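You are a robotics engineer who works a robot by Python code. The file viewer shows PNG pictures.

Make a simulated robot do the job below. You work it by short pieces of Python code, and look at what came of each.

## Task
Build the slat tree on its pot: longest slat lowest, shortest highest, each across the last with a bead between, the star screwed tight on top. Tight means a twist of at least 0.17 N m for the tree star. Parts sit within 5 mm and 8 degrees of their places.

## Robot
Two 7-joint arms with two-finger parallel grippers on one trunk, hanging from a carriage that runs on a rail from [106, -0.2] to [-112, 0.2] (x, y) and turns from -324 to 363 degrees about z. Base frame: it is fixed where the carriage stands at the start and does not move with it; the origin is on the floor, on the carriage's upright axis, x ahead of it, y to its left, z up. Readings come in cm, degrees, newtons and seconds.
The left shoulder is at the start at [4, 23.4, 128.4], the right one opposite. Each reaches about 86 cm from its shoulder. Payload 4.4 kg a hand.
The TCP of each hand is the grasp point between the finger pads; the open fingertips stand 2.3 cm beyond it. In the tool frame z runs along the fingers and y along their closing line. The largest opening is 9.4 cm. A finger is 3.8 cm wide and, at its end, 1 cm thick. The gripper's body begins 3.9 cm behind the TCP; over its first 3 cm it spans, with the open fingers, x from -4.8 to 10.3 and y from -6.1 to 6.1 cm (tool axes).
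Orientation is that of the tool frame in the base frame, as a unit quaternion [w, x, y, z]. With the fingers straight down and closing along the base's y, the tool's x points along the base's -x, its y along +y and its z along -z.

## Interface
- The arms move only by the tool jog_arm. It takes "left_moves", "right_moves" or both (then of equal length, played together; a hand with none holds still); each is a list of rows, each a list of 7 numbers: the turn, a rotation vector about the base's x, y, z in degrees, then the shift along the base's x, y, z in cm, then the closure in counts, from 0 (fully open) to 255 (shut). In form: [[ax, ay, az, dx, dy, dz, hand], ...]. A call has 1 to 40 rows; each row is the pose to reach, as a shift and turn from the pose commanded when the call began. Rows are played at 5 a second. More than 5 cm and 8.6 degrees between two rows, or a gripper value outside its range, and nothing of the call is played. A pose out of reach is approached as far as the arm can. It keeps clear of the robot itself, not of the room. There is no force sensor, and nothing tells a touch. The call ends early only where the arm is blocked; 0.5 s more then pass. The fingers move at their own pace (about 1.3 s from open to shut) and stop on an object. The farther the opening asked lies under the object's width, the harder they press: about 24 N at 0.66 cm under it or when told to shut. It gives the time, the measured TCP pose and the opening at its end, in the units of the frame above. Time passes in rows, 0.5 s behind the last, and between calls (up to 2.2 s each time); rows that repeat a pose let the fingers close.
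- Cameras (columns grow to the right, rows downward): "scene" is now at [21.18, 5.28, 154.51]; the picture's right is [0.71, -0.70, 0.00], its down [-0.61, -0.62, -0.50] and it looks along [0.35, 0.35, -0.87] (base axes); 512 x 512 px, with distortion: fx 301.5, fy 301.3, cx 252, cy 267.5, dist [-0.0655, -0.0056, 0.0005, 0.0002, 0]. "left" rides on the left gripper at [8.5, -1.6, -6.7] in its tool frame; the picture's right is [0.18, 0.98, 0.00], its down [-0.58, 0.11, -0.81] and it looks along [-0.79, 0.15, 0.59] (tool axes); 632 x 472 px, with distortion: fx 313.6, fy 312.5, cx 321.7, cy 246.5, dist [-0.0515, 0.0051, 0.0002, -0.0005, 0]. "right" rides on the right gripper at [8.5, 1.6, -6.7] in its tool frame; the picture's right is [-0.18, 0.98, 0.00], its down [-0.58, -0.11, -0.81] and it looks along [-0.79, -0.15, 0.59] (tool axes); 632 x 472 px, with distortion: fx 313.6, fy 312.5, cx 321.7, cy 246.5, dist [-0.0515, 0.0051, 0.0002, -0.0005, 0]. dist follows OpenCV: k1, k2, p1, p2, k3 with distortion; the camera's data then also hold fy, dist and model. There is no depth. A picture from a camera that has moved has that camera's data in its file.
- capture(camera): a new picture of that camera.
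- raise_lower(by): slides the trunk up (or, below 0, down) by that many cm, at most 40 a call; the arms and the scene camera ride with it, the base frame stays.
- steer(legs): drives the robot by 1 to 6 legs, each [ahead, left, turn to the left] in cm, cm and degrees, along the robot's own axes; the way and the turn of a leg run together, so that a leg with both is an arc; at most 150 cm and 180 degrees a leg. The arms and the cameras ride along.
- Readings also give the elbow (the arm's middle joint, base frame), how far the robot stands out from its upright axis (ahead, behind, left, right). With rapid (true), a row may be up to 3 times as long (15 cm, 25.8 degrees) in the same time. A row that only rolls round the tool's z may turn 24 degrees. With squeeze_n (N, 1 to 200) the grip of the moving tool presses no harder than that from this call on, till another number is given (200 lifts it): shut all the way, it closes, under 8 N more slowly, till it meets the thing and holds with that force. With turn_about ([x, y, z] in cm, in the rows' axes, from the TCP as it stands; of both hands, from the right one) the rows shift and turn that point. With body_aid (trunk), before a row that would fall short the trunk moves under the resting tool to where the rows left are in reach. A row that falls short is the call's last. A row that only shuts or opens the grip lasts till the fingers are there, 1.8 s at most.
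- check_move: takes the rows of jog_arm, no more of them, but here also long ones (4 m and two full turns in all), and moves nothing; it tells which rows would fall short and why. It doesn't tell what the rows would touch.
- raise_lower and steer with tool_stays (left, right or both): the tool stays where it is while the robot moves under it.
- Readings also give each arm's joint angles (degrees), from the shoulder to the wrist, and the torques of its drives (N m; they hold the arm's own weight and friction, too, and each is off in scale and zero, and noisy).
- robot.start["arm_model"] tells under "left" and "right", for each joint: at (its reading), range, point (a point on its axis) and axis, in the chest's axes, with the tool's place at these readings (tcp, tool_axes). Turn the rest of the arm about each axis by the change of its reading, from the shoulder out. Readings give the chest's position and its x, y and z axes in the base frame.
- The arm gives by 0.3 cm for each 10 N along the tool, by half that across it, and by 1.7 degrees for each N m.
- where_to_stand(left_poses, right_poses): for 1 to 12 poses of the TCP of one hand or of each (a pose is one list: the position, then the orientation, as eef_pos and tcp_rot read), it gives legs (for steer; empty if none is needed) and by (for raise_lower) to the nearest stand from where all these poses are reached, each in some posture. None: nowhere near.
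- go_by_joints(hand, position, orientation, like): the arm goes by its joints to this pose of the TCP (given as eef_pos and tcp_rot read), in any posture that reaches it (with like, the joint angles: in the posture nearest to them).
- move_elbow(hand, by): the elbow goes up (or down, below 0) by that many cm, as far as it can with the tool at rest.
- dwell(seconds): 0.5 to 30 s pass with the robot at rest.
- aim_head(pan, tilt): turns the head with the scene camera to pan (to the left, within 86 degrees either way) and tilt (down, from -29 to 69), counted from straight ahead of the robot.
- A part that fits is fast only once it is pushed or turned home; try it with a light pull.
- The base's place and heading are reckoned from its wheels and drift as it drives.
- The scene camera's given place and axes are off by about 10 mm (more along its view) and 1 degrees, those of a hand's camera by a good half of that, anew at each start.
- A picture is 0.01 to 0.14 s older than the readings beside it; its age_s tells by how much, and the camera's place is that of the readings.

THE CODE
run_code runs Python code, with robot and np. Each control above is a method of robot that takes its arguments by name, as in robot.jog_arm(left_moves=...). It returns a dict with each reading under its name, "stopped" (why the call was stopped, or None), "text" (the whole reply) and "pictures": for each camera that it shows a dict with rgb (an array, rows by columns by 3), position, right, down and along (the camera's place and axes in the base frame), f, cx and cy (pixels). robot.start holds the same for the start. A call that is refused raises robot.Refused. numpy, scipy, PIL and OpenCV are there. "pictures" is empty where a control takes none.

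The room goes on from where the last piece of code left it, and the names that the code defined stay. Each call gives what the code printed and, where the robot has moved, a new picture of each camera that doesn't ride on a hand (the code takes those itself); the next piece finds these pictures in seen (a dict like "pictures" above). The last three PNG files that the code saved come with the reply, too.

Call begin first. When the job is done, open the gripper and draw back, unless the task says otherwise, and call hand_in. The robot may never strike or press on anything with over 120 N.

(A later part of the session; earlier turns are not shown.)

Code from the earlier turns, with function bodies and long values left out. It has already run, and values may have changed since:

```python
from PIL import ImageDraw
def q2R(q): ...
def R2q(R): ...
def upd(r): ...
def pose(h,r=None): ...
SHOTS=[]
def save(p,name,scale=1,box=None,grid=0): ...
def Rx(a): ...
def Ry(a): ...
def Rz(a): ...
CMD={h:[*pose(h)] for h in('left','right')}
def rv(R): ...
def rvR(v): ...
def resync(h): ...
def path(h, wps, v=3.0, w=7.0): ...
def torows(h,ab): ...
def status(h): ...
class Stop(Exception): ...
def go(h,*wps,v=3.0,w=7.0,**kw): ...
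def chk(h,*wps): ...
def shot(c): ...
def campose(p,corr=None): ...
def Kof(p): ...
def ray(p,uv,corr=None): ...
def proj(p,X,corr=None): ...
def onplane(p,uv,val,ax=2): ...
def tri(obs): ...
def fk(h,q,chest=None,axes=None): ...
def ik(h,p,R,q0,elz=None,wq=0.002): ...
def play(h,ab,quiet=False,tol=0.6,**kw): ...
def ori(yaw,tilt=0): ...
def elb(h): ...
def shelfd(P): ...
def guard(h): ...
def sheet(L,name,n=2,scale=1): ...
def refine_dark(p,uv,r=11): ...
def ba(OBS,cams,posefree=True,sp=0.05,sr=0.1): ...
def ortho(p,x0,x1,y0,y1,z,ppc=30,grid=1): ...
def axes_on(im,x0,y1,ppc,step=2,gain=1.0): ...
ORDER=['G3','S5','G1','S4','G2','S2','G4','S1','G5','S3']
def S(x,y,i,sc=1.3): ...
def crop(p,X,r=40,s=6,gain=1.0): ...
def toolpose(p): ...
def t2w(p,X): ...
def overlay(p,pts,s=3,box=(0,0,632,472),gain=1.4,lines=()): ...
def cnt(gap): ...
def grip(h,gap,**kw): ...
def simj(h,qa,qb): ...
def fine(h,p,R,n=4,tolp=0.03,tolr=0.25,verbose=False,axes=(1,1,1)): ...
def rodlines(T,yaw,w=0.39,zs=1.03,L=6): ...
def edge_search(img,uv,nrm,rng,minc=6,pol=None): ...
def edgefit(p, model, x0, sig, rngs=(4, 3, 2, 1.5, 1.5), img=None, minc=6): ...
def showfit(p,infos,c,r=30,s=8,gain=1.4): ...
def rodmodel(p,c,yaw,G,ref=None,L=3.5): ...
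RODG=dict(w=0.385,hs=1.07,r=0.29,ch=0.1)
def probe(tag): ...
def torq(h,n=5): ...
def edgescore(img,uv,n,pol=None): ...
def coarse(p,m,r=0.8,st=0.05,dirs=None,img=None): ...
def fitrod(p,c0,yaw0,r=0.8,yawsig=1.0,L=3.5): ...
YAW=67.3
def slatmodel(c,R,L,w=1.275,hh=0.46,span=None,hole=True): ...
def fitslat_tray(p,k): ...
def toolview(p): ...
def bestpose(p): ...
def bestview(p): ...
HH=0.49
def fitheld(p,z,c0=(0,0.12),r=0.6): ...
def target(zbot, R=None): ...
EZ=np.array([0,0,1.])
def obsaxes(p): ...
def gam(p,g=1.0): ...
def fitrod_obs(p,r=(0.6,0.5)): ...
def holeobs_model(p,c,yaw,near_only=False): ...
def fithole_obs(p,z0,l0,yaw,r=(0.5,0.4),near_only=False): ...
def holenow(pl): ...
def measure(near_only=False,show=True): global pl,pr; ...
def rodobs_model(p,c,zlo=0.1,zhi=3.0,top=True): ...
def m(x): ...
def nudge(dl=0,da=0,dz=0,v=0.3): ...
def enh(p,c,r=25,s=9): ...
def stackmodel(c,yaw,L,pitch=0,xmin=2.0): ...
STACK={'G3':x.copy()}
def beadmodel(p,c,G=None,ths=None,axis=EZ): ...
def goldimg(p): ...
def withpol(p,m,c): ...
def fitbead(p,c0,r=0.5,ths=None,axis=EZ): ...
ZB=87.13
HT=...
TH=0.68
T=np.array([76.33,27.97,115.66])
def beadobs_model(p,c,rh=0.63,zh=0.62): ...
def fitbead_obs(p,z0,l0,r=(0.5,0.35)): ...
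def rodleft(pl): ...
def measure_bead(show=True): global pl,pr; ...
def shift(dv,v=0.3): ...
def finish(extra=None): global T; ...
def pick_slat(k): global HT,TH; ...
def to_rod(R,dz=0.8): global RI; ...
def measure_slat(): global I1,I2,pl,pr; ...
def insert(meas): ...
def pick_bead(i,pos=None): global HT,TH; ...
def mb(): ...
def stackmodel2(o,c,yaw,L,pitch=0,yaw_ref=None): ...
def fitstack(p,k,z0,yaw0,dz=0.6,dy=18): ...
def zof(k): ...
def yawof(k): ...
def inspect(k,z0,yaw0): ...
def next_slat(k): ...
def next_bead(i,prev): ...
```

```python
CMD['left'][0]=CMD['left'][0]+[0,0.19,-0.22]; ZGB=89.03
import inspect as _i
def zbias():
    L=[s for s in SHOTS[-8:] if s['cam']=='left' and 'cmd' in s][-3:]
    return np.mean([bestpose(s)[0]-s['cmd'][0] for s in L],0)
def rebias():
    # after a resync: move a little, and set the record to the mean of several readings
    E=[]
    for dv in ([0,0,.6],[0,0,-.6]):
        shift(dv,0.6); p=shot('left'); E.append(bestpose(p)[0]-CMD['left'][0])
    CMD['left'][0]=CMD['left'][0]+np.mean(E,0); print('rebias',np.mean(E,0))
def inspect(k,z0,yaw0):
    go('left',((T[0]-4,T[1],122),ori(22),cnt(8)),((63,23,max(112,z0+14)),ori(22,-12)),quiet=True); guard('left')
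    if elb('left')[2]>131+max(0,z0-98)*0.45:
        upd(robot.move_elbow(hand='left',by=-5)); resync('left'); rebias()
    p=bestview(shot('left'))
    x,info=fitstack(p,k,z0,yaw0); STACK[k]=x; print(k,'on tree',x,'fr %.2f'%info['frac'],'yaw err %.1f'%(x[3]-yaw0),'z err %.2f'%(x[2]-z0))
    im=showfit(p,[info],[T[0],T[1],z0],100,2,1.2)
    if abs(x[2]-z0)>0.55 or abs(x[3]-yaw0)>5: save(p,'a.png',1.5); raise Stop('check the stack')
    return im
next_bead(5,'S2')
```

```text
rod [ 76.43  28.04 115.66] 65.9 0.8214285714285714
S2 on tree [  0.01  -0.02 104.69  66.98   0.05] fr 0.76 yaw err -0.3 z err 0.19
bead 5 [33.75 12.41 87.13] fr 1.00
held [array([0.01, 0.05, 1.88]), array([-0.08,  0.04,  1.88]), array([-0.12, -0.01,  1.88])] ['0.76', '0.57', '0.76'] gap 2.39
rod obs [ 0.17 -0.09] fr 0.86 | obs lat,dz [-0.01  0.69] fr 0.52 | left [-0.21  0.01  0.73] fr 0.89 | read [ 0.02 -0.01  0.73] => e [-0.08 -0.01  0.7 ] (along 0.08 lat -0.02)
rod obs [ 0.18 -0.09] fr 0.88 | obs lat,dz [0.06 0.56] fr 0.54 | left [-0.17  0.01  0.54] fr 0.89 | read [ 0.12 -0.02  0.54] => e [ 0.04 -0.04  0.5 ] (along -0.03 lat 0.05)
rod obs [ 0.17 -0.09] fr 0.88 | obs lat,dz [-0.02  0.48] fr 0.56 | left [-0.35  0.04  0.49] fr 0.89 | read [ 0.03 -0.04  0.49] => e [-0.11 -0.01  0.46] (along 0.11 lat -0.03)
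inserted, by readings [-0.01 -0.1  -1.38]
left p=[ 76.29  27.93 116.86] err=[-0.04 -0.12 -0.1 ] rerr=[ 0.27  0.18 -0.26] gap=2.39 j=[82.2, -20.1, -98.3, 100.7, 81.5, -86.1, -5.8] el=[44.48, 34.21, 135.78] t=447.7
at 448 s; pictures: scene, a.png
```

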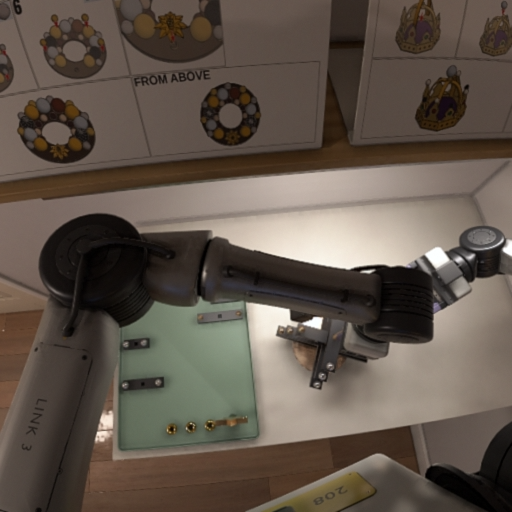

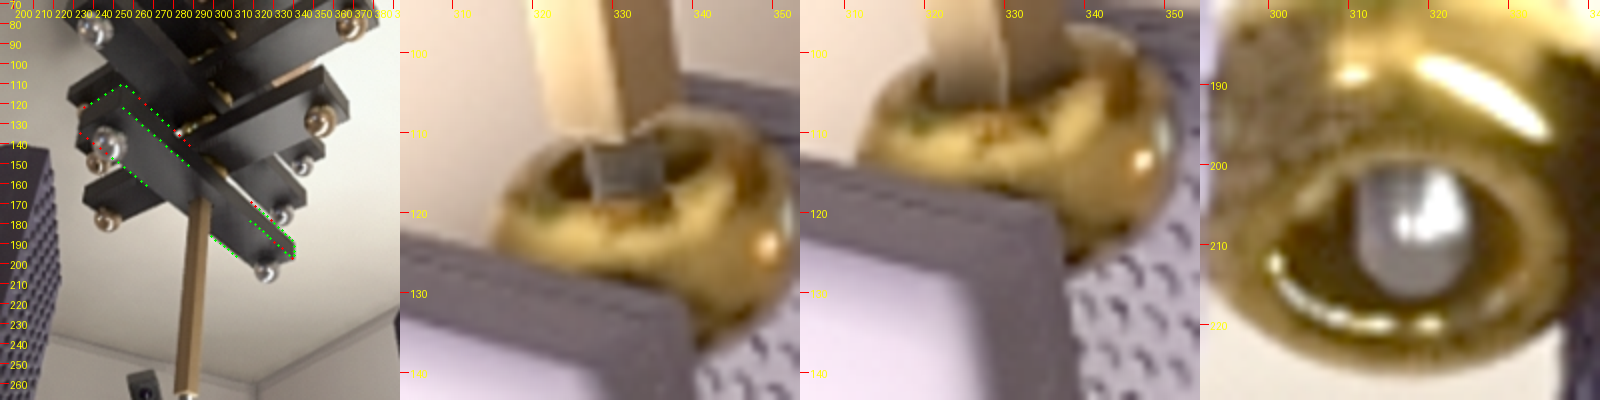

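```python
PITCH=2.52
def finish(rest=None):
    pl_=shot('left'); hn=holenow(pl_); tipz=(HT[2]+TH)+hn[2]
    dz=tipz+2.7
    if rest is not None: dz=min(dz,T[2]+hn[2]-(rest+0.35))
    if dz>0.05: shift([0,0,-dz],0.5)
    a_=shot('left')
    grip('left',3.6,quiet=True); go('left',(None,None),(None,None),quiet=True)
    b_=shot('left')
    go('left',((CMD['left'][0][0],CMD['left'][0][1],120),None),v=1.5,quiet=True)
    c_=shot('left'); T1,yw,info=fitrod(bestview(c_),T,YAW,yawsig=3,L=2); print('lowered %.2f'%dz,'rod',T1,round(yw,1),'%.2f'%info['frac'])
    return a_,b_,c_
def next_slat(k):
    prev=ORDER[ORDER.index(k)-1]
    finish(zof(prev)); im=inspect(prev,zof(prev),yawof(prev))
    pick_slat(k); to_rod(ori(yawof(k)+0.5)); L1=insert(measure_slat); sheet([im]+L1,'a.png',4); print(status('left'))
def next_bead(i,prev):
    finish(zof(prev)-1.2); im=inspect(prev,zof(prev),yawof(prev))
    pick_bead(i); to_rod(ori(YAW-90)); L1=insert(mb); sheet([im]+L1,'a.png',4); print(status('left'))
next_slat('G4')
```

```text
lowered 3.88 rod [ 76.34  27.9  115.66] 69.6 0.86
rebias [ 0.02  0.1  -0.18]
S2 on tree [  0.07  -0.05 104.53  67.32  -0.36] fr 0.74 yaw err 0.0 z err -0.07
G4 hole [51.98 38.42 87.66] vs [51.95 38.4  87.64] fr 1.00
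held [array([ 0.14, -0.01,  1.45]), array([ 0.12, -0.04,  1.45]), array([ 0.12, -0.03,  1.45])] [np.float64(1.0), np.float64(1.0), np.float64(1.0)] gap 2.58
rod obs [ 0.17 -0.09] fr 0.93 | obs lat,dz [-0.06  0.8 ] fr 1.00 | read along -0.02 lat -0.04 dz 0.88
rod obs [ 0.18 -0.09] fr 0.90 | obs lat,dz [-0.   0.5] fr 1.00 | read along 0.04 lat 0.00 dz 0.63
inserted, by readings [-0.04 -0.06 -1.19]
left p=[ 76.48  28.02 117.18] err=[0.02 0.12 0.27] rerr=[-0.02 -0.11 -0.17] gap=2.58 j=[84.9, -20.7, -99.7, 100.5, 83.8, -83.1, -5.1] el=[44.63, 34.39, 137.69] t=474.2
at 474 s; pictures: scene, a.png
```

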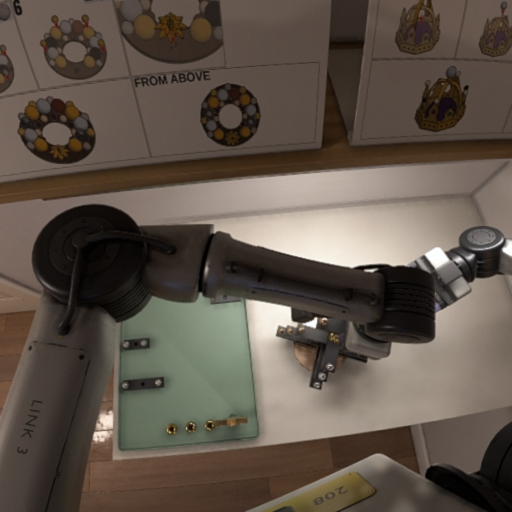

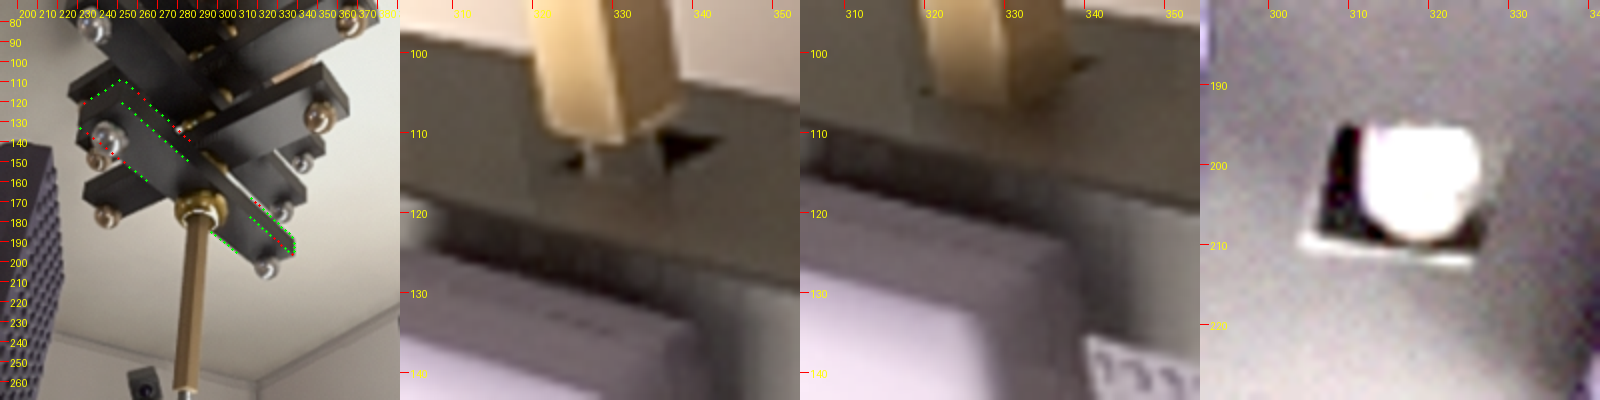

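```python
CMD['left'][0]=CMD['left'][0]+[0,0.05,0.1]
next_bead(6,'G4')
```

```text
lowered 4.16 rod [ 76.35  27.95 115.66] 70.6 0.89
rebias [-0.09  0.02  0.03]
G4 on tree [  0.01   0.01 107.12 -24.53   0.55] fr 0.95 yaw err -1.8 z err -0.00
bead 6 [38.37 12.46 87.13] fr 1.00
held [array([0.01, 0.04, 1.9 ]), array([-0.07,  0.01,  1.9 ]), array([-0.09, -0.02,  1.9 ])] ['0.93', '0.61', '0.74'] gap 2.41
rod obs [ 0.17 -0.1 ] fr 0.90 | obs lat,dz [0.04 0.87] fr 0.56 | left [ 0.07 -0.04  0.84] fr 0.91 | read [ 0.12 -0.03  0.84] => e [ 0.06 -0.03  0.85] (along -0.04 lat 0.05)
rod obs [ 0.18 -0.1 ] fr 0.88 | obs lat,dz [-0.03  0.3 ] fr 0.69 | left [-0.04 -0.01  0.49] fr 0.91 | read [-0.01 -0.07  0.49] => e [-0.08 -0.    0.4 ] (along 0.07 lat -0.02)
rod obs [ 0.17 -0.09] fr 0.88 | obs lat,dz [0.02 0.33] fr 0.56 | left [-0.15  0.02  0.49] fr 0.86 | read [ 0.04 -0.03  0.49] => e [ 0.   -0.02  0.36] (along 0.00 lat 0.02)
inserted, by readings [ 0.05 -0.17 -1.31]
left p=[ 76.27  27.83 116.93] err=[-0.01 -0.21 -0.  ] rerr=[ 0.11 -0.02 -0.26] gap=2.41 j=[82.5, -20.2, -98.7, 100.6, 81.8, -85.5, -5.8] el=[44.25, 34.27, 135.91] t=501.4
at 501 s; pictures: scene, a.png
```

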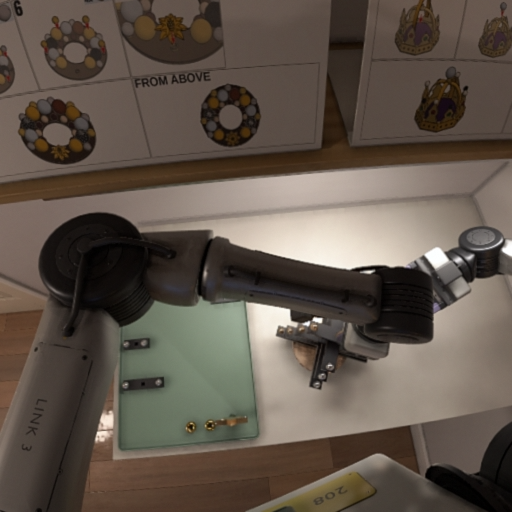

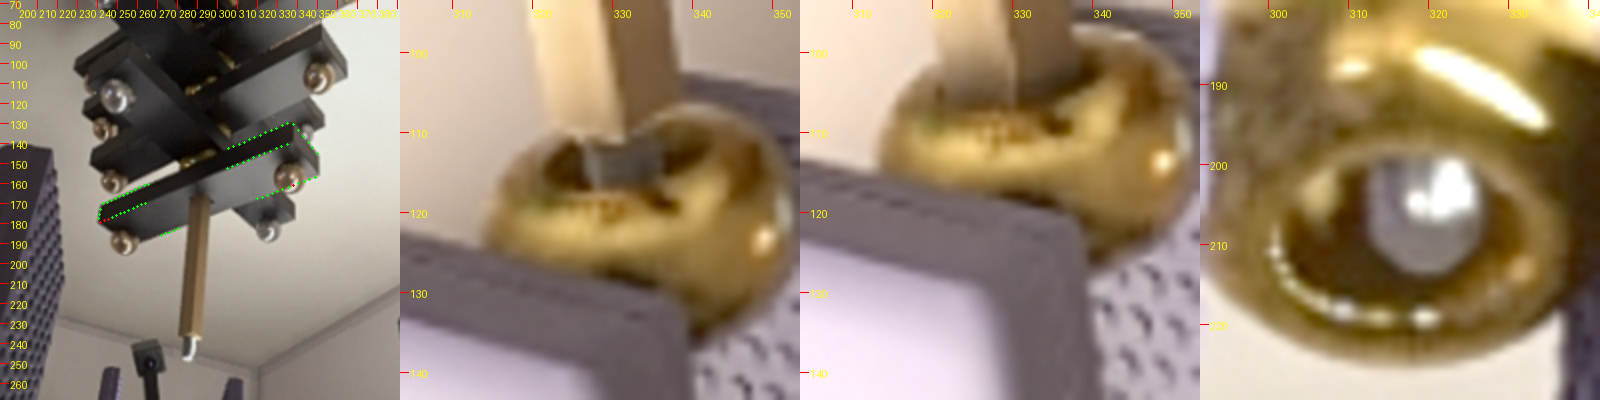

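```python
shift([0,0.1,-0.2],0.15)
next_slat('S1')
```

```text
lowered 3.84 rod [ 76.32  27.98 115.66] 69.0 0.91
rebias [ 0.01  0.04 -0.02]
G4 on tree [ -0.04  -0.02 107.15 -24.22   0.87] fr 0.92 yaw err -1.5 z err 0.03
S1 hole [31.5  23.41 87.66] vs [31.51 23.36 87.67] fr 0.96
held [array([-0.18, -0.12,  1.5 ]), array([-0.19, -0.01,  1.5 ]), array([-0.19, -0.  ,  1.5 ])] [np.float64(1.0), np.float64(1.0), np.float64(1.0)] gap 2.59
rod obs [ 0.17 -0.1 ] fr 0.95 | obs lat,dz [-0.01  0.73] fr 1.00 | read along 0.01 lat 0.01 dz 0.76
rod obs [ 0.18 -0.1 ] fr 0.95 | obs lat,dz [0.05 0.55] fr 1.00 | read along -0.05 lat 0.08 dz 0.62
inserted, by readings [ 0.06 -0.02 -1.35]
left p=[ 76.37  27.76 117.03] err=[ 0.13 -0.04  0.04] rerr=[ 0.06  0.32 -0.39] gap=2.59 j=[74.9, -19.5, -93.8, 100.9, 76.3, -94.3, 83.3] el=[44.36, 33.87, 131.74] t=528.7
at 529 s; pictures: scene, a.png
```

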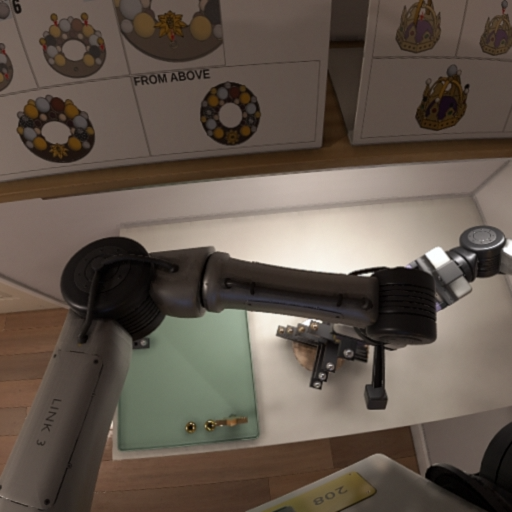

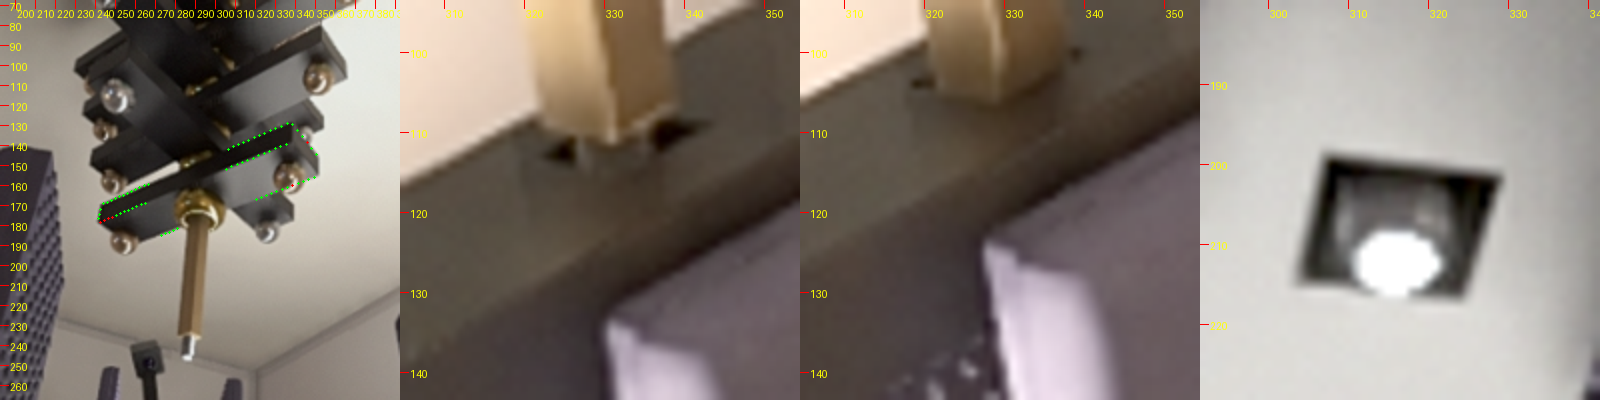

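```python
finish(zof('S1')-1.2); im=inspect('S1',zof('S1'),yawof('S1'))
SV=[]
go('left',((52,26,108),ori(-20,0)),quiet=True); guard('left')
for p_,yw,tl in [((52,25,97),-80,-15),((46,22,98),-50,-10),((42,17,100),-20,-10)]:
    go('left',(p_,ori(yw,tl))); guard('left'); SV.append(bestview(shot('left')))
sheet([crop(q,[53,12.2,91],90,3,1.3) for q in SV],'a.png',3); im.save('b.png')
```

```text
lowered 4.05 rod [ 76.39  28.   115.66] 67.7 0.80
S1 on tree [  0.06  -0.03 109.64  65.8    0.41] fr 0.72 yaw err -1.5 z err -0.00
left p=[51.94 24.86 96.85] err=[-0.06 -0.14 -0.15] rerr=[ 0.2  -0.51 -0.35] gap=7.97 j=[72.8, 14.0, -123.7, 112.6, 73.2, -60.5, -81.2] el=[22.72, 29.65, 128.41] t=540.2
left p=[46.21 21.89 97.94] err=[ 0.21 -0.11 -0.06] rerr=[ 0.13 -0.19  0.13] gap=7.97 j=[69.5, 28.8, -122.6, 124.8, 56.3, -62.0, -48.3] el=[14.51, 24.19, 127.54] t=541.8
left p=[ 42.04  17.   100.12] err=[0.04 0.   0.12] rerr=[ 0.31 -0.31  0.03] gap=7.97 j=[63.3, 43.0, -119.8, 136.4, 43.4, -65.8, -20.1] el=[8.19, 16.53, 126.54] t=543.3
at 543 s; pictures: scene, a.png, b.png
```

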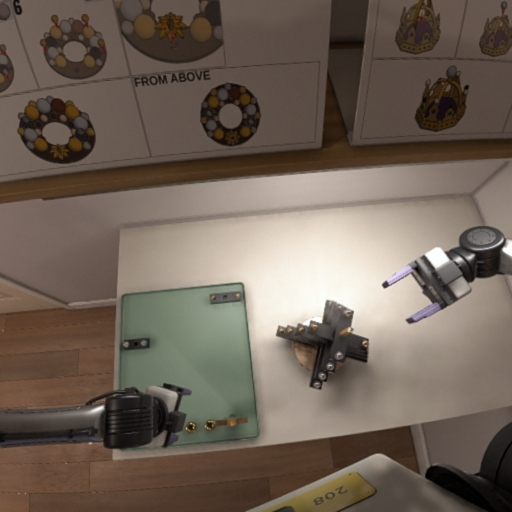

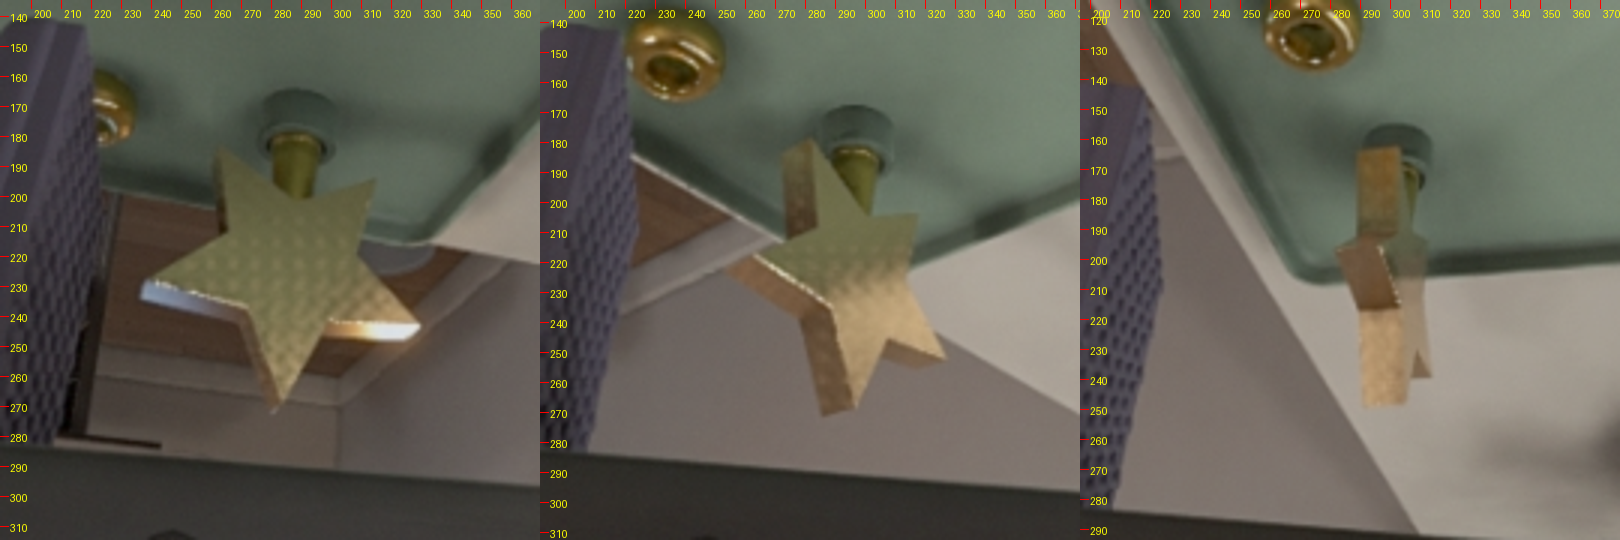

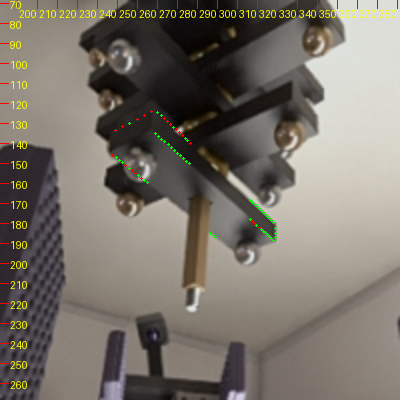

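```python
SP={}
for n,o in dict(top=[(281.3,271.7),(296.7,268.7),(305.7,247.7)],armL=[(237.3,228.7),(262.7,217.7),(297,194.7)],armR=[(329.7,242.7),(327,252),(314,239)],legL=[(263.7,183),(282,178.7),(303,162)],legR=[(315,194),(318,203.7)]).items():
    SP[n],e=tri(list(zip(SV,o))); print(n,SP[n],e)
print('centre',np.mean(list(SP.values()),0))
print('back top',onplane(SV[2],(291,248.7),SP['top'][2]),'back arm',onplane(SV[2],(282,197),SP['armL'][2]),'back leg',onplane(SV[2],(289,163.3),SP['legL'][2]))
print('cup top',tri([(SV[0],(288.3,183.5)),(SV[1],(296.7,186))]))
for uv in [(276,183),(301,184),(280.5,183),(296,183.5),(281,197),(293.5,199)]: print(uv,onplane(SV[0],uv,12.2,1))
```

```text
top [53.02 14.04 95.43] [1.78 1.27 1.98]
armL [49.52 13.98 92.7 ] [0.3  0.78 0.95]
armR [56.84 13.91 92.6 ] [0.17 0.78 0.69]
legL [51.05 13.89 88.33] [0.66 0.72 1.28]
legR [55.37 14.06 88.53] [0.26 0.25]
centre [53.16 13.98 91.52]
back top [52.7  12.89 95.43] back arm [49.53 12.84 92.7 ] back leg [50.88 12.75 88.33]
cup top (array([53.15, 13.51, 87.7 ]), array([0.03, 0.03]))
(276, 183) [52.35 12.2  87.08]
(301, 184) [54.61 12.2  86.63]
(280.5, 183) [52.74 12.2  86.98]
(296, 183.5) [54.14 12.2  86.69]
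(281, 197) [52.9  12.2  88.36]
(293.5, 199) [54.01 12.2  88.31]
at 543 s; pictures: none, as the robot has not moved
```

```python
pick_bead(7); to_rod(ori(YAW-90)); L1=insert(mb); sheet(L1,'a.png',3); print(status('left'))
pr=shot('right'); P,R=pose('left')
def boxlines(x0,x1,y0,y1,z0,z1): return [np.array([(x0,y0,z),(x1,y0,z),(x1,y1,z),(x0,y1,z),(x0,y0,z)])@R.T+P for z in(z0,z1)]
overlay(pr,[],4,(250,80,450,300),1.4,lines=boxlines(-4.8,-2,-1.5,1.5,-3.9,-5.5)+boxlines(-1.9,1.9,-6.1,6.1,-3.9,-3.9)[:1]).save('b.png')
```

```text
bead 7 [43.03 12.44 87.13] fr 0.98
held [array([ 0.11, -0.02,  1.93]), array([0.09, 0.02, 1.93]), array([ 0.07, -0.01,  1.93])] ['0.80', '0.65', '0.74'] gap 2.39
rod obs [ 0.17 -0.09] fr 0.86 | obs lat,dz [0.13 0.75] fr 0.60 | left [ 0.14 -0.08  0.77] fr 0.83 | read [ 0.2  -0.02  0.77] => e [ 0.17 -0.08  0.71] (along -0.14 lat 0.13)
rod obs [ 0.18 -0.09] fr 0.88 | obs lat,dz [-0.14  0.51] fr 0.65 | left [-0.03  0.12  0.63] fr 0.86 | read [-0.03  0.13  0.63] => e [-0.04  0.13  0.56] (along -0.00 lat -0.13)
rod obs [ 0.17 -0.09] fr 0.88 | obs lat,dz [0.04 0.5 ] fr 0.54 | left [ 0.04 -0.02  0.51] fr 0.86 | read [ 0.02 -0.09  0.51] => e [ 0.04 -0.02  0.5 ] (along -0.03 lat 0.04)
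inserted, by readings [-0.04 -0.08 -1.34]
left p=[ 76.35  27.9  116.91] err=[ 0.1   0.   -0.05] rerr=[ 0.13  0.09 -0.14] gap=2.39 j=[80.5, -20.1, -97.3, 100.6, 80.4, -87.9, -6.0] el=[44.02, 34.43, 134.57] t=560.6
at 561 s; pictures: scene, a.png, b.png
```

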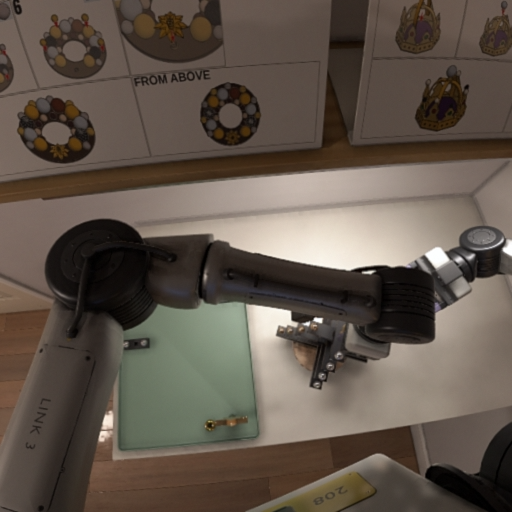

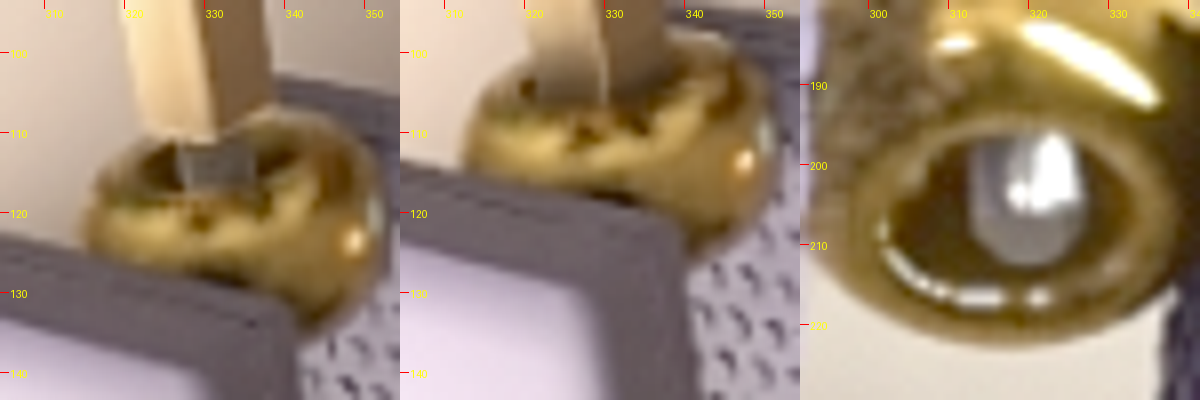

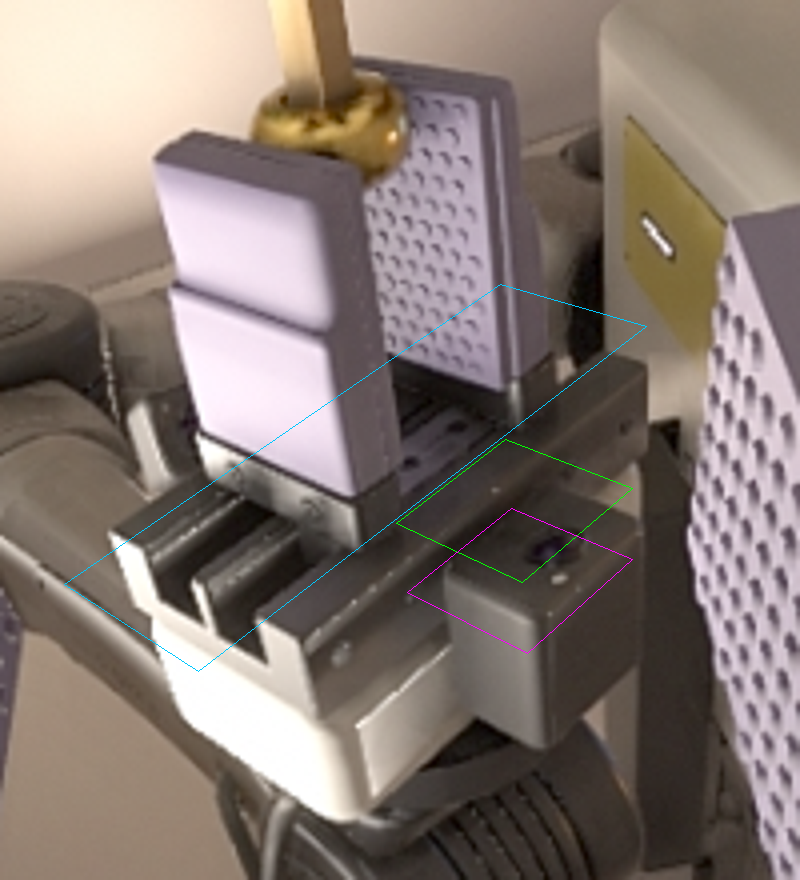

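```python
shift([0,0.07,-0.2],0.15)
next_slat('G5')
```

```text
lowered 3.88 rod [ 76.34  27.97 115.66] 69.7 0.79
S1 on tree [ -0.02   0.02 109.67  65.55   0.51] fr 0.74 yaw err -1.7 z err 0.03
G5 hole [53.69 43.27 87.66] vs [53.77 43.41 87.66] fr 1.00
held [array([-0.03,  0.04,  1.31]), array([-0.06, -0.03,  1.31]), array([-0.06, -0.03,  1.31])] [np.float64(1.0), np.float64(1.0), np.float64(1.0)] gap 2.59
rod obs [ 0.18 -0.09] fr 0.88 | obs lat,dz [0.18 0.67] fr 1.00 | read along -0.06 lat 0.12 dz 0.69
rod obs [ 0.17 -0.09] fr 0.95 | obs lat,dz [0.02 0.52] fr 1.00 | read along -0.05 lat -0.00 dz 0.64
inserted, by readings [-0.05  0.02 -1.38]
left p=[ 76.26  28.09 116.83] err=[ 0.09 -0.09 -0.05] rerr=[0.04 0.22 0.05] gap=2.59 j=[86.1, -20.7, -100.5, 100.4, 84.8, -81.9, -5.1] el=[44.7, 34.56, 138.01] t=588.1
at 588 s; pictures: scene, a.png
```

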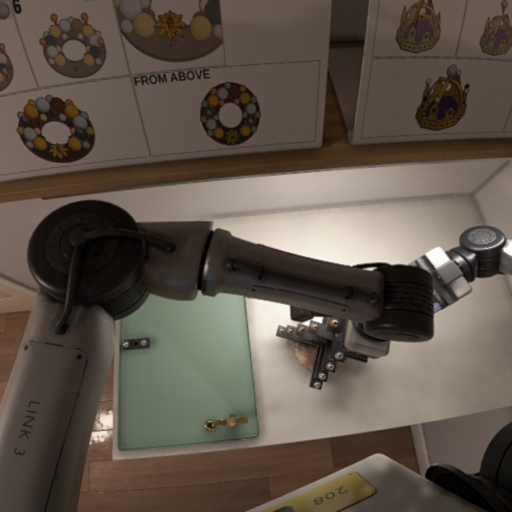

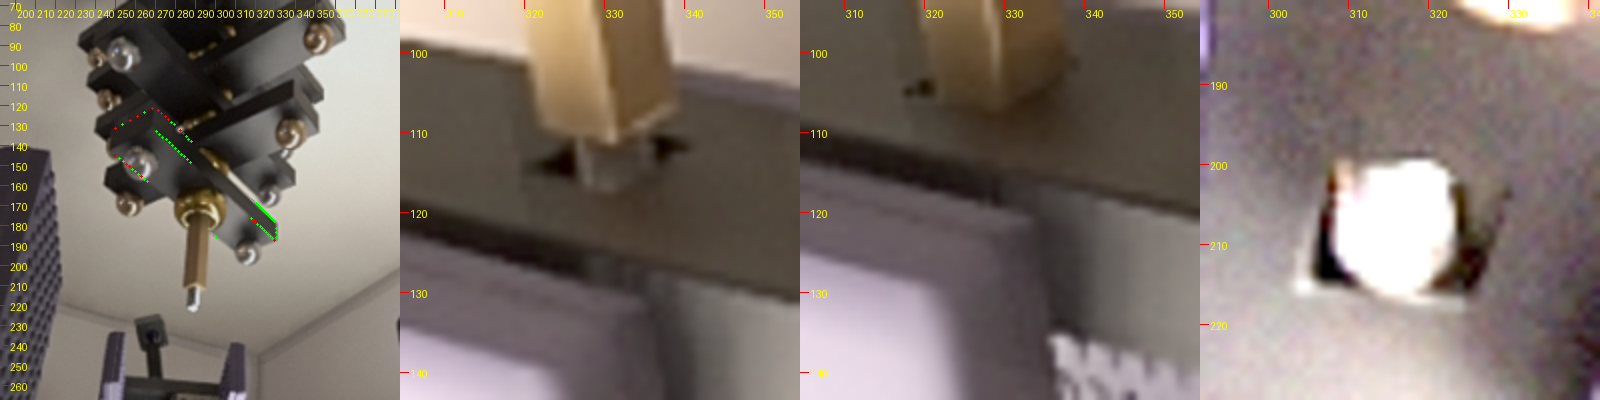

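```python
finish(zof('G5')-1.2); im=inspect('G5',zof('G5'),yawof('G5'))
go('left',((44,25,103),ori(5),cnt(3.9)),quiet=True); guard('left')
go('left',((44.5,13.4,96),ori(0)),((46.1,12.4,92.5),None),v=2); guard('left')
p=shot('left'); q=bestview(p); c,info=fitbead(q,[47.5,12.3,ZB],0.6); print(c,info['frac'])
sheet([im,showfit(q,[info],c+[1,0,0],100,2)],'a.png')
```

```text
lowered 2.97 rod [ 76.36  27.9  115.66] 62.6 0.86
rebias [-0.05 -0.1  -0.15]
G5 on tree [  0.03   0.13 111.89 -21.79   0.81] fr 0.93 yaw err 0.9 z err -0.27
left p=[46.31 12.32 92.77] err=[ 0.21 -0.08  0.27] rerr=[-0.11  0.    0.  ] gap=3.91 j=[53.3, 28.4, -127.4, 128.7, 28.6, -76.8, 15.4] el=[15.95, 19.42, 118.87] t=601.9
[47.6  12.31 87.13] 1.0
at 602 s; pictures: scene, a.png
```

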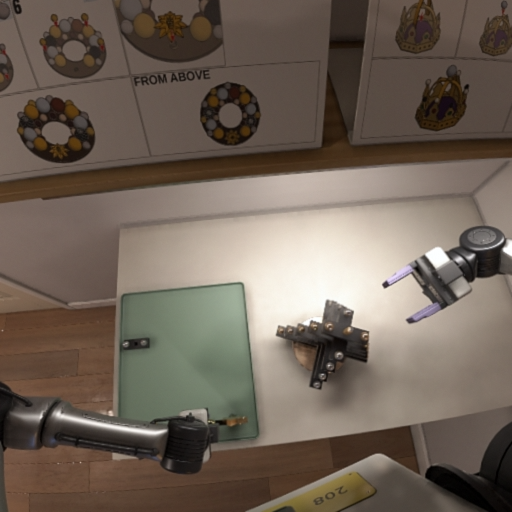

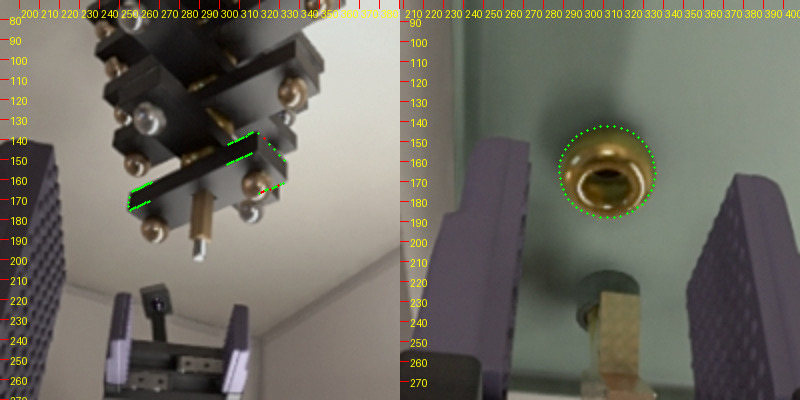

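```python
P=bestpose(p)[0]; off=np.array([c[0]-1.35,c[1],89.1])-P; print(off)
shift(off,0.6); print(status('left')); p1=shot('left')
grip('left',0,squeeze_n=14)
g=CMD['left'][0].copy()
go('left',(g+[-0.5,0,0.5],None),(g+[-6,0,0.5],None),(g+[-7,4,0.5],None),v=0.8); p2=shot('left')
go('left',(g+[-7,4,0.0],None),v=0.2); grip('left',3.9,quiet=True); shift([0,0,4],1.5); p3=shot('left')
sheet([crop(q,(320,200),90,2,1.3) for q in(p1,p2,p3)],'a.png',3)
c,info=fitbead(bestview(p3),[c[0]-7,c[1]+4,ZB],0.6); print(c,info['frac'],zbias())
```

```text
[-0.01 -0.03 -3.65]
left p=[46.16 12.35 88.9 ] err=[ 0.07 -0.02  0.05] rerr=[-0.11  0.    0.  ] gap=3.91 j=[48.4, 29.1, -125.7, 122.3, 26.0, -73.7, 11.8] el=[16.24, 17.36, 117.03] t=603.6
left p=[46.21 12.32 88.9 ] err=[ 0.12 -0.05  0.05] rerr=[-0.11 -0.11  0.  ] gap=2.38 j=[48.4, 29.0, -125.7, 122.3, 26.0, -73.7, 11.9] el=[16.24, 17.36, 117.03] t=605.0
left p=[39.16 16.37 89.47] err=[ 0.07 -0.    0.12] rerr=[-0.11 -0.11  0.  ] gap=2.38 j=[52.8, 40.2, -122.4, 121.8, 30.6, -66.4, -0.4] el=[10.45, 14.53, 120.99] t=608.1
left p=[39.24 16.35 89.12] err=[ 0.15 -0.02  0.27] rerr=[-0.11 -0.11  0.  ] gap=2.38 j=[52.4, 39.8, -122.3, 120.9, 30.4, -66.0, -0.4] el=[10.61, 14.68, 120.78] t=609.0
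[40.54 16.32 87.13] 1.0 [ 0.08 -0.06  0.14]
at 611 s; pictures: scene, a.png
```

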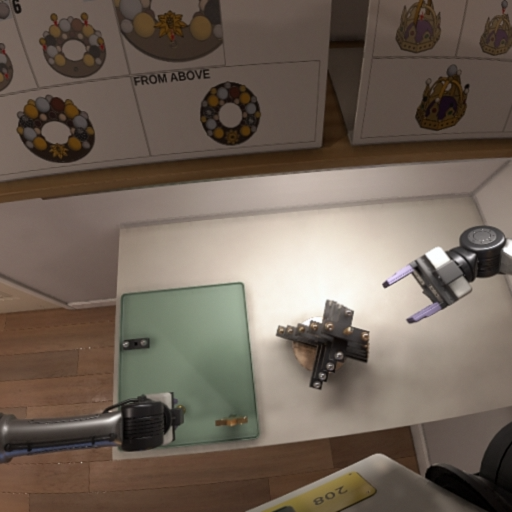

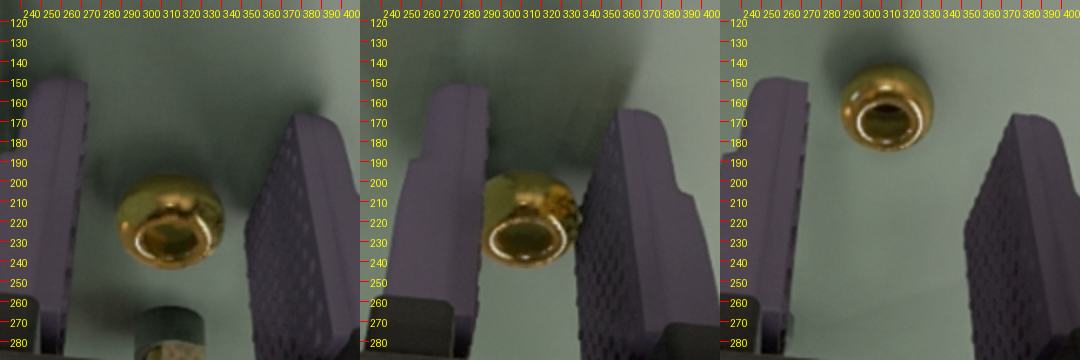

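```python
CMD['left'][0]=CMD['left'][0]+[0.06,0,0.12]
rodobs_model.__defaults__=(0.1,1.6,True)
def rodleft(pl):
    q=bestview(pl); P,R=bestpose(pl); ax,ay=R[:,0].copy(),R[:,1].copy(); ax[2]=ay[2]=0
    def m(c):
        X,Tn=rodmodel(q,c,YAW,RODG,(T,YAW),L=1.5); return X[:-21],Tn[:-21]
    g,s=coarse(q,m(T),(0.25,0.4),0.04,[ax,ay])
    x,info=edgefit(q,lambda x:m(T+ax*x[0]+ay*x[1]),g,[1,1],(1.5,1.5,1.5))
    return T+ax*x[0]+ay*x[1],info,q
pick_bead(8,c); to_rod(ori(YAW-90)); L1=insert(mb); sheet(L1,'a.png',3); print(status('left'))
```

```text
bead 8 [40.44 16.26 87.13] fr 1.00
held [array([-0.23, -0.02,  1.85]), array([-0.28, -0.01,  1.85]), array([-0.3 ,  0.  ,  1.85])] ['1.00', '0.89', '0.89'] gap 2.39
rod obs [ 0.18 -0.1 ] fr 0.90 | obs lat,dz [-0.07  0.65] fr 0.48 | left [-0.26  0.09  0.82] fr 0.77 | read [0.02 0.12 0.82] => e [-0.09  0.05  0.69] (along 0.07 lat -0.07)
rod obs [ 0.17 -0.11] fr 0.93 | obs lat,dz [0.04 0.52] fr 0.67 | left [ 0.13 -0.03  0.61] fr 0.66 | read [ 0.18 -0.02  0.61] => e [ 0.11 -0.02  0.53] (along -0.10 lat 0.05)
rod obs [ 0.17 -0.11] fr 0.90 | obs lat,dz [0.06 0.51] fr 0.48 | left [ 0.04 -0.02  0.55] fr 0.69 | read [ 0.07 -0.    0.55] => e [ 0.08 -0.04  0.5 ] (along -0.07 lat 0.06)
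inserted, by readings [-0.02 -0.09 -1.26]
left p=[ 76.02  28.   116.97] err=[ 0.02 -0.07  0.07] rerr=[-0.11  0.02  0.21] gap=2.39 j=[81.8, -19.5, -97.8, 101.1, 81.5, -86.5, -5.8] el=[43.83, 34.74, 135.43] t=627.8
at 628 s; pictures: scene, a.png
```

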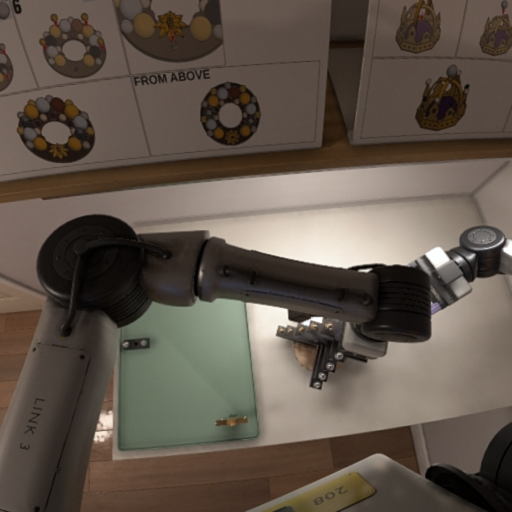

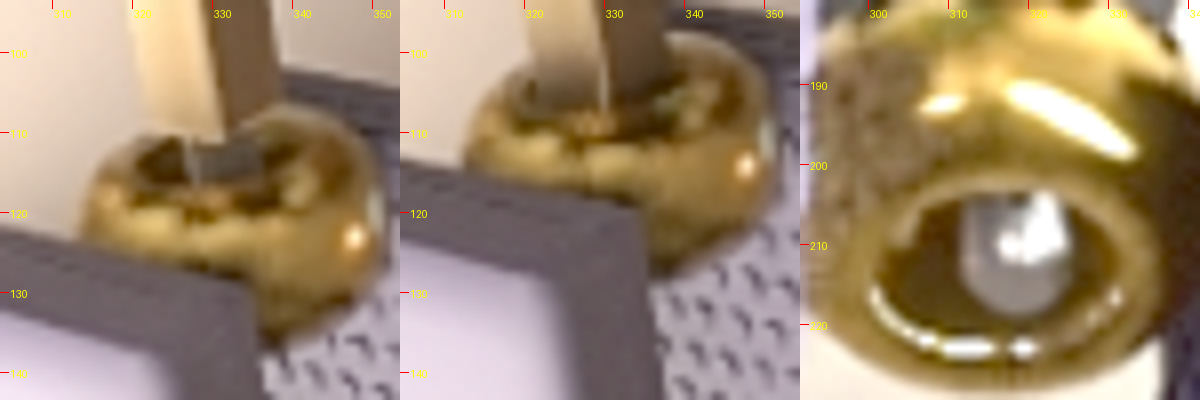

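```python
shift([0,0.07,-0.2],0.15)
rodobs_model.__defaults__=(0.08,0.8,True)
next_slat('S3')
```

```text
lowered 1.65 rod [ 76.37  27.94 115.66] 65.7 0.73
rebias [ 0.09 -0.08  0.09]
G5 on tree [  0.     0.03 112.08 -22.1    0.43] fr 0.87 yaw err 0.6 z err -0.08
S3 hole [29.76 33.34 87.66] vs [29.74 33.43 87.65] fr 1.00
held [array([ 0.04, -0.04,  1.49]), array([-0.01, -0.03,  1.49]), array([-0.01, -0.03,  1.49])] [np.float64(1.0), np.float64(1.0), np.float64(1.0)] gap 2.56
rod obs [ 0.17 -0.13] fr 0.95 | obs lat,dz [-0.22  0.67] fr 1.00 | read along -0.03 lat -0.14 dz 0.78
rod obs [ 0.18 -0.09] fr 0.86 | obs lat,dz [-0.02  0.51] fr 1.00 | read along 0.03 lat 0.06 dz 0.70
inserted, by readings [ 0.09 -0.04 -1.28]
left p=[ 76.4   27.85 117.15] err=[0.04 0.1  0.08] rerr=[ 0.16 -0.44 -0.23] gap=2.56 j=[74.5, -19.3, -93.2, 101.1, 75.8, -94.4, 83.1] el=[44.3, 33.65, 131.24] t=655.2
at 655 s; pictures: scene, a.png
```

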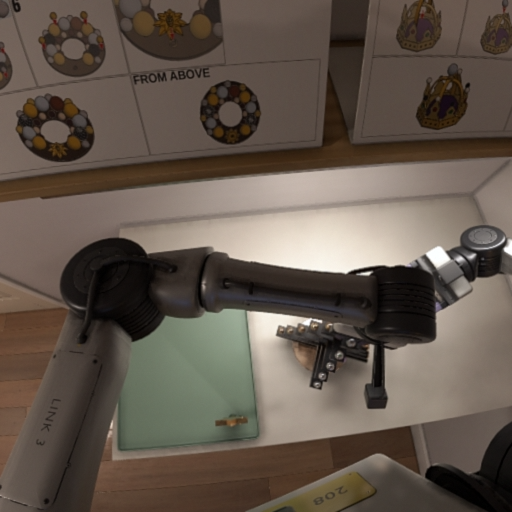

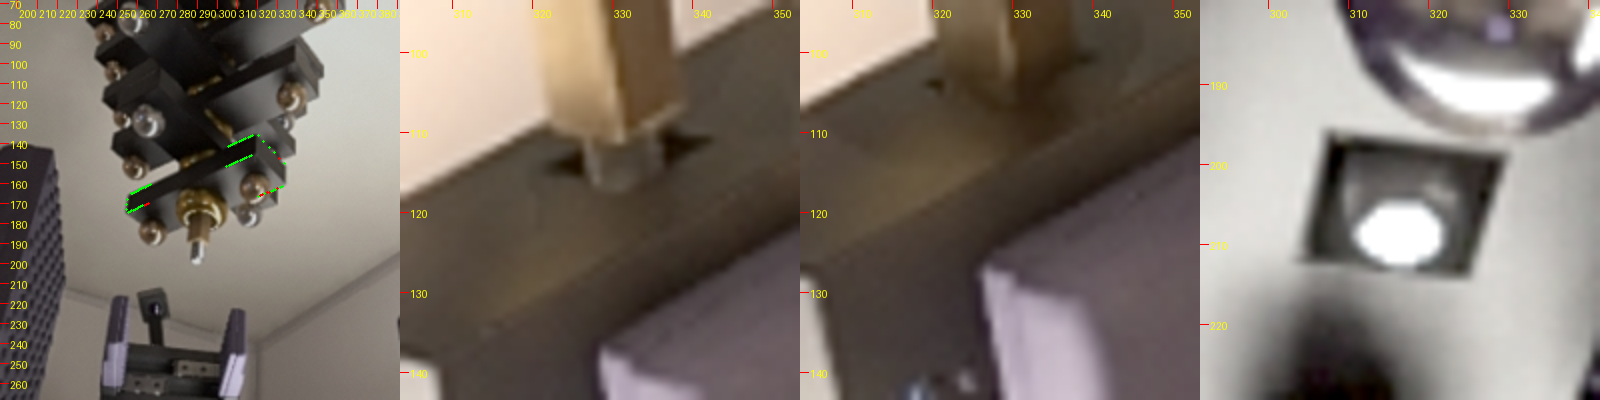

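```python
a_,b_,c_=finish(zof('S3')-1.2+0.0)
pr=shot('right')
im=inspect('S3',zof('S3'),yawof('S3'))
sheet([im,crop(bestview(c_),T-[0,0,1],50,4,1.3),crop(pr,T-[0,0,2],50,4,1.3)],'a.png',3)
```

```text
lowered 0.55 rod [ 76.42  27.94 115.66] 73.8 0.62
S3 on tree [  0.     0.07 114.41  62.67   0.34] fr 0.90 yaw err -4.6 z err -0.27
at 661 s; pictures: scene, a.png
```

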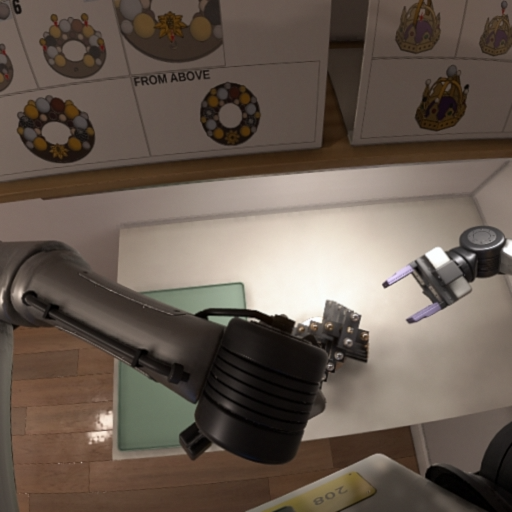

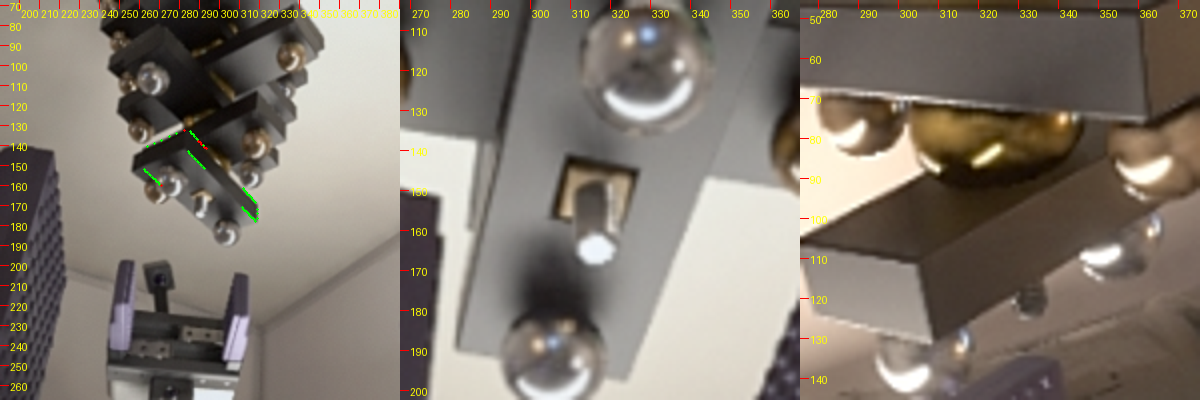

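```python
def topmodel(c,yaw,L,w=1.275):
    X=[];Tn=[]
    for s_ in np.linspace(-L/2+.2,L/2-.2,20):
        for y in (w,-w): X.append([s_,y,0]); Tn.append([1,0,0])
    Xh,Th=slatmodel(np.zeros(3),np.eye(3),0,hh=HH)
    R=Rz(yaw); return np.vstack([X,Xh])@R.T+c,np.vstack([np.array(Tn,float),Th])@R.T
def fittop(p,yaw0=None,z=114.6):
    q=bestview(p); yaw0=YAW if yaw0 is None else yaw0; best=None
    for yw in np.arange(yaw0-14,yaw0+14.1,1):
        g,s=coarse(q,topmodel(np.array([T[0],T[1],z]),yw,6.4),0.35,0.07)
        if best is None or s>best[0]: best=(s,yw,g)
    _,yw,g=best
    x,info=edgefit(q,lambda x:topmodel(np.array([x[0],x[1],z]),x[2],6.4),[T[0]+g[0],T[1]+g[1],yw],[1,1,5],(2,1.5,1.5))
    return x,info,q
x,info,q=fittop(c_); print(x,info['frac'])
o=ortho(q,T[0]-4.5,T[0]+4.5,T[1]-4.5,T[1]+4.5,114.6,60); im=axes_on(o,T[0]-4.5,T[1]+4.5,60,1,1.3); d_=ImageDraw.Draw(im)
for a in (YAW,YAW-90):
    u=np.array([np.cos(np.radians(a)),-np.sin(np.radians(a))]); n=np.array([-u[1],u[0]])
    for s_ in (-1.5,1.5): d_.line([tuple(270+60*(n*s_-4*u)),tuple(270+60*(n*s_+4*u))],fill=(255,0,0))
sheet([im,showfit(q,[info],T-EZ,54,5)],'a.png')
print({k:round(v[3]-yawof(k),1) for k,v in STACK.items()})
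```

```text
[76.46 28.06 63.65] 0.7794117647058824
{'G3': np.float64(-1.2), 'S5': np.float64(2.0), 'G1': np.float64(-0.5), 'S4': np.float64(-1.1), 'G2': np.float64(0.2), 'S2': np.float64(0.0), 'G4': np.float64(-1.5), 'S1': np.float64(-1.7), 'G5': np.float64(0.6), 'S3': np.float64(-4.6)}
at 661 s; pictures: a.png
```

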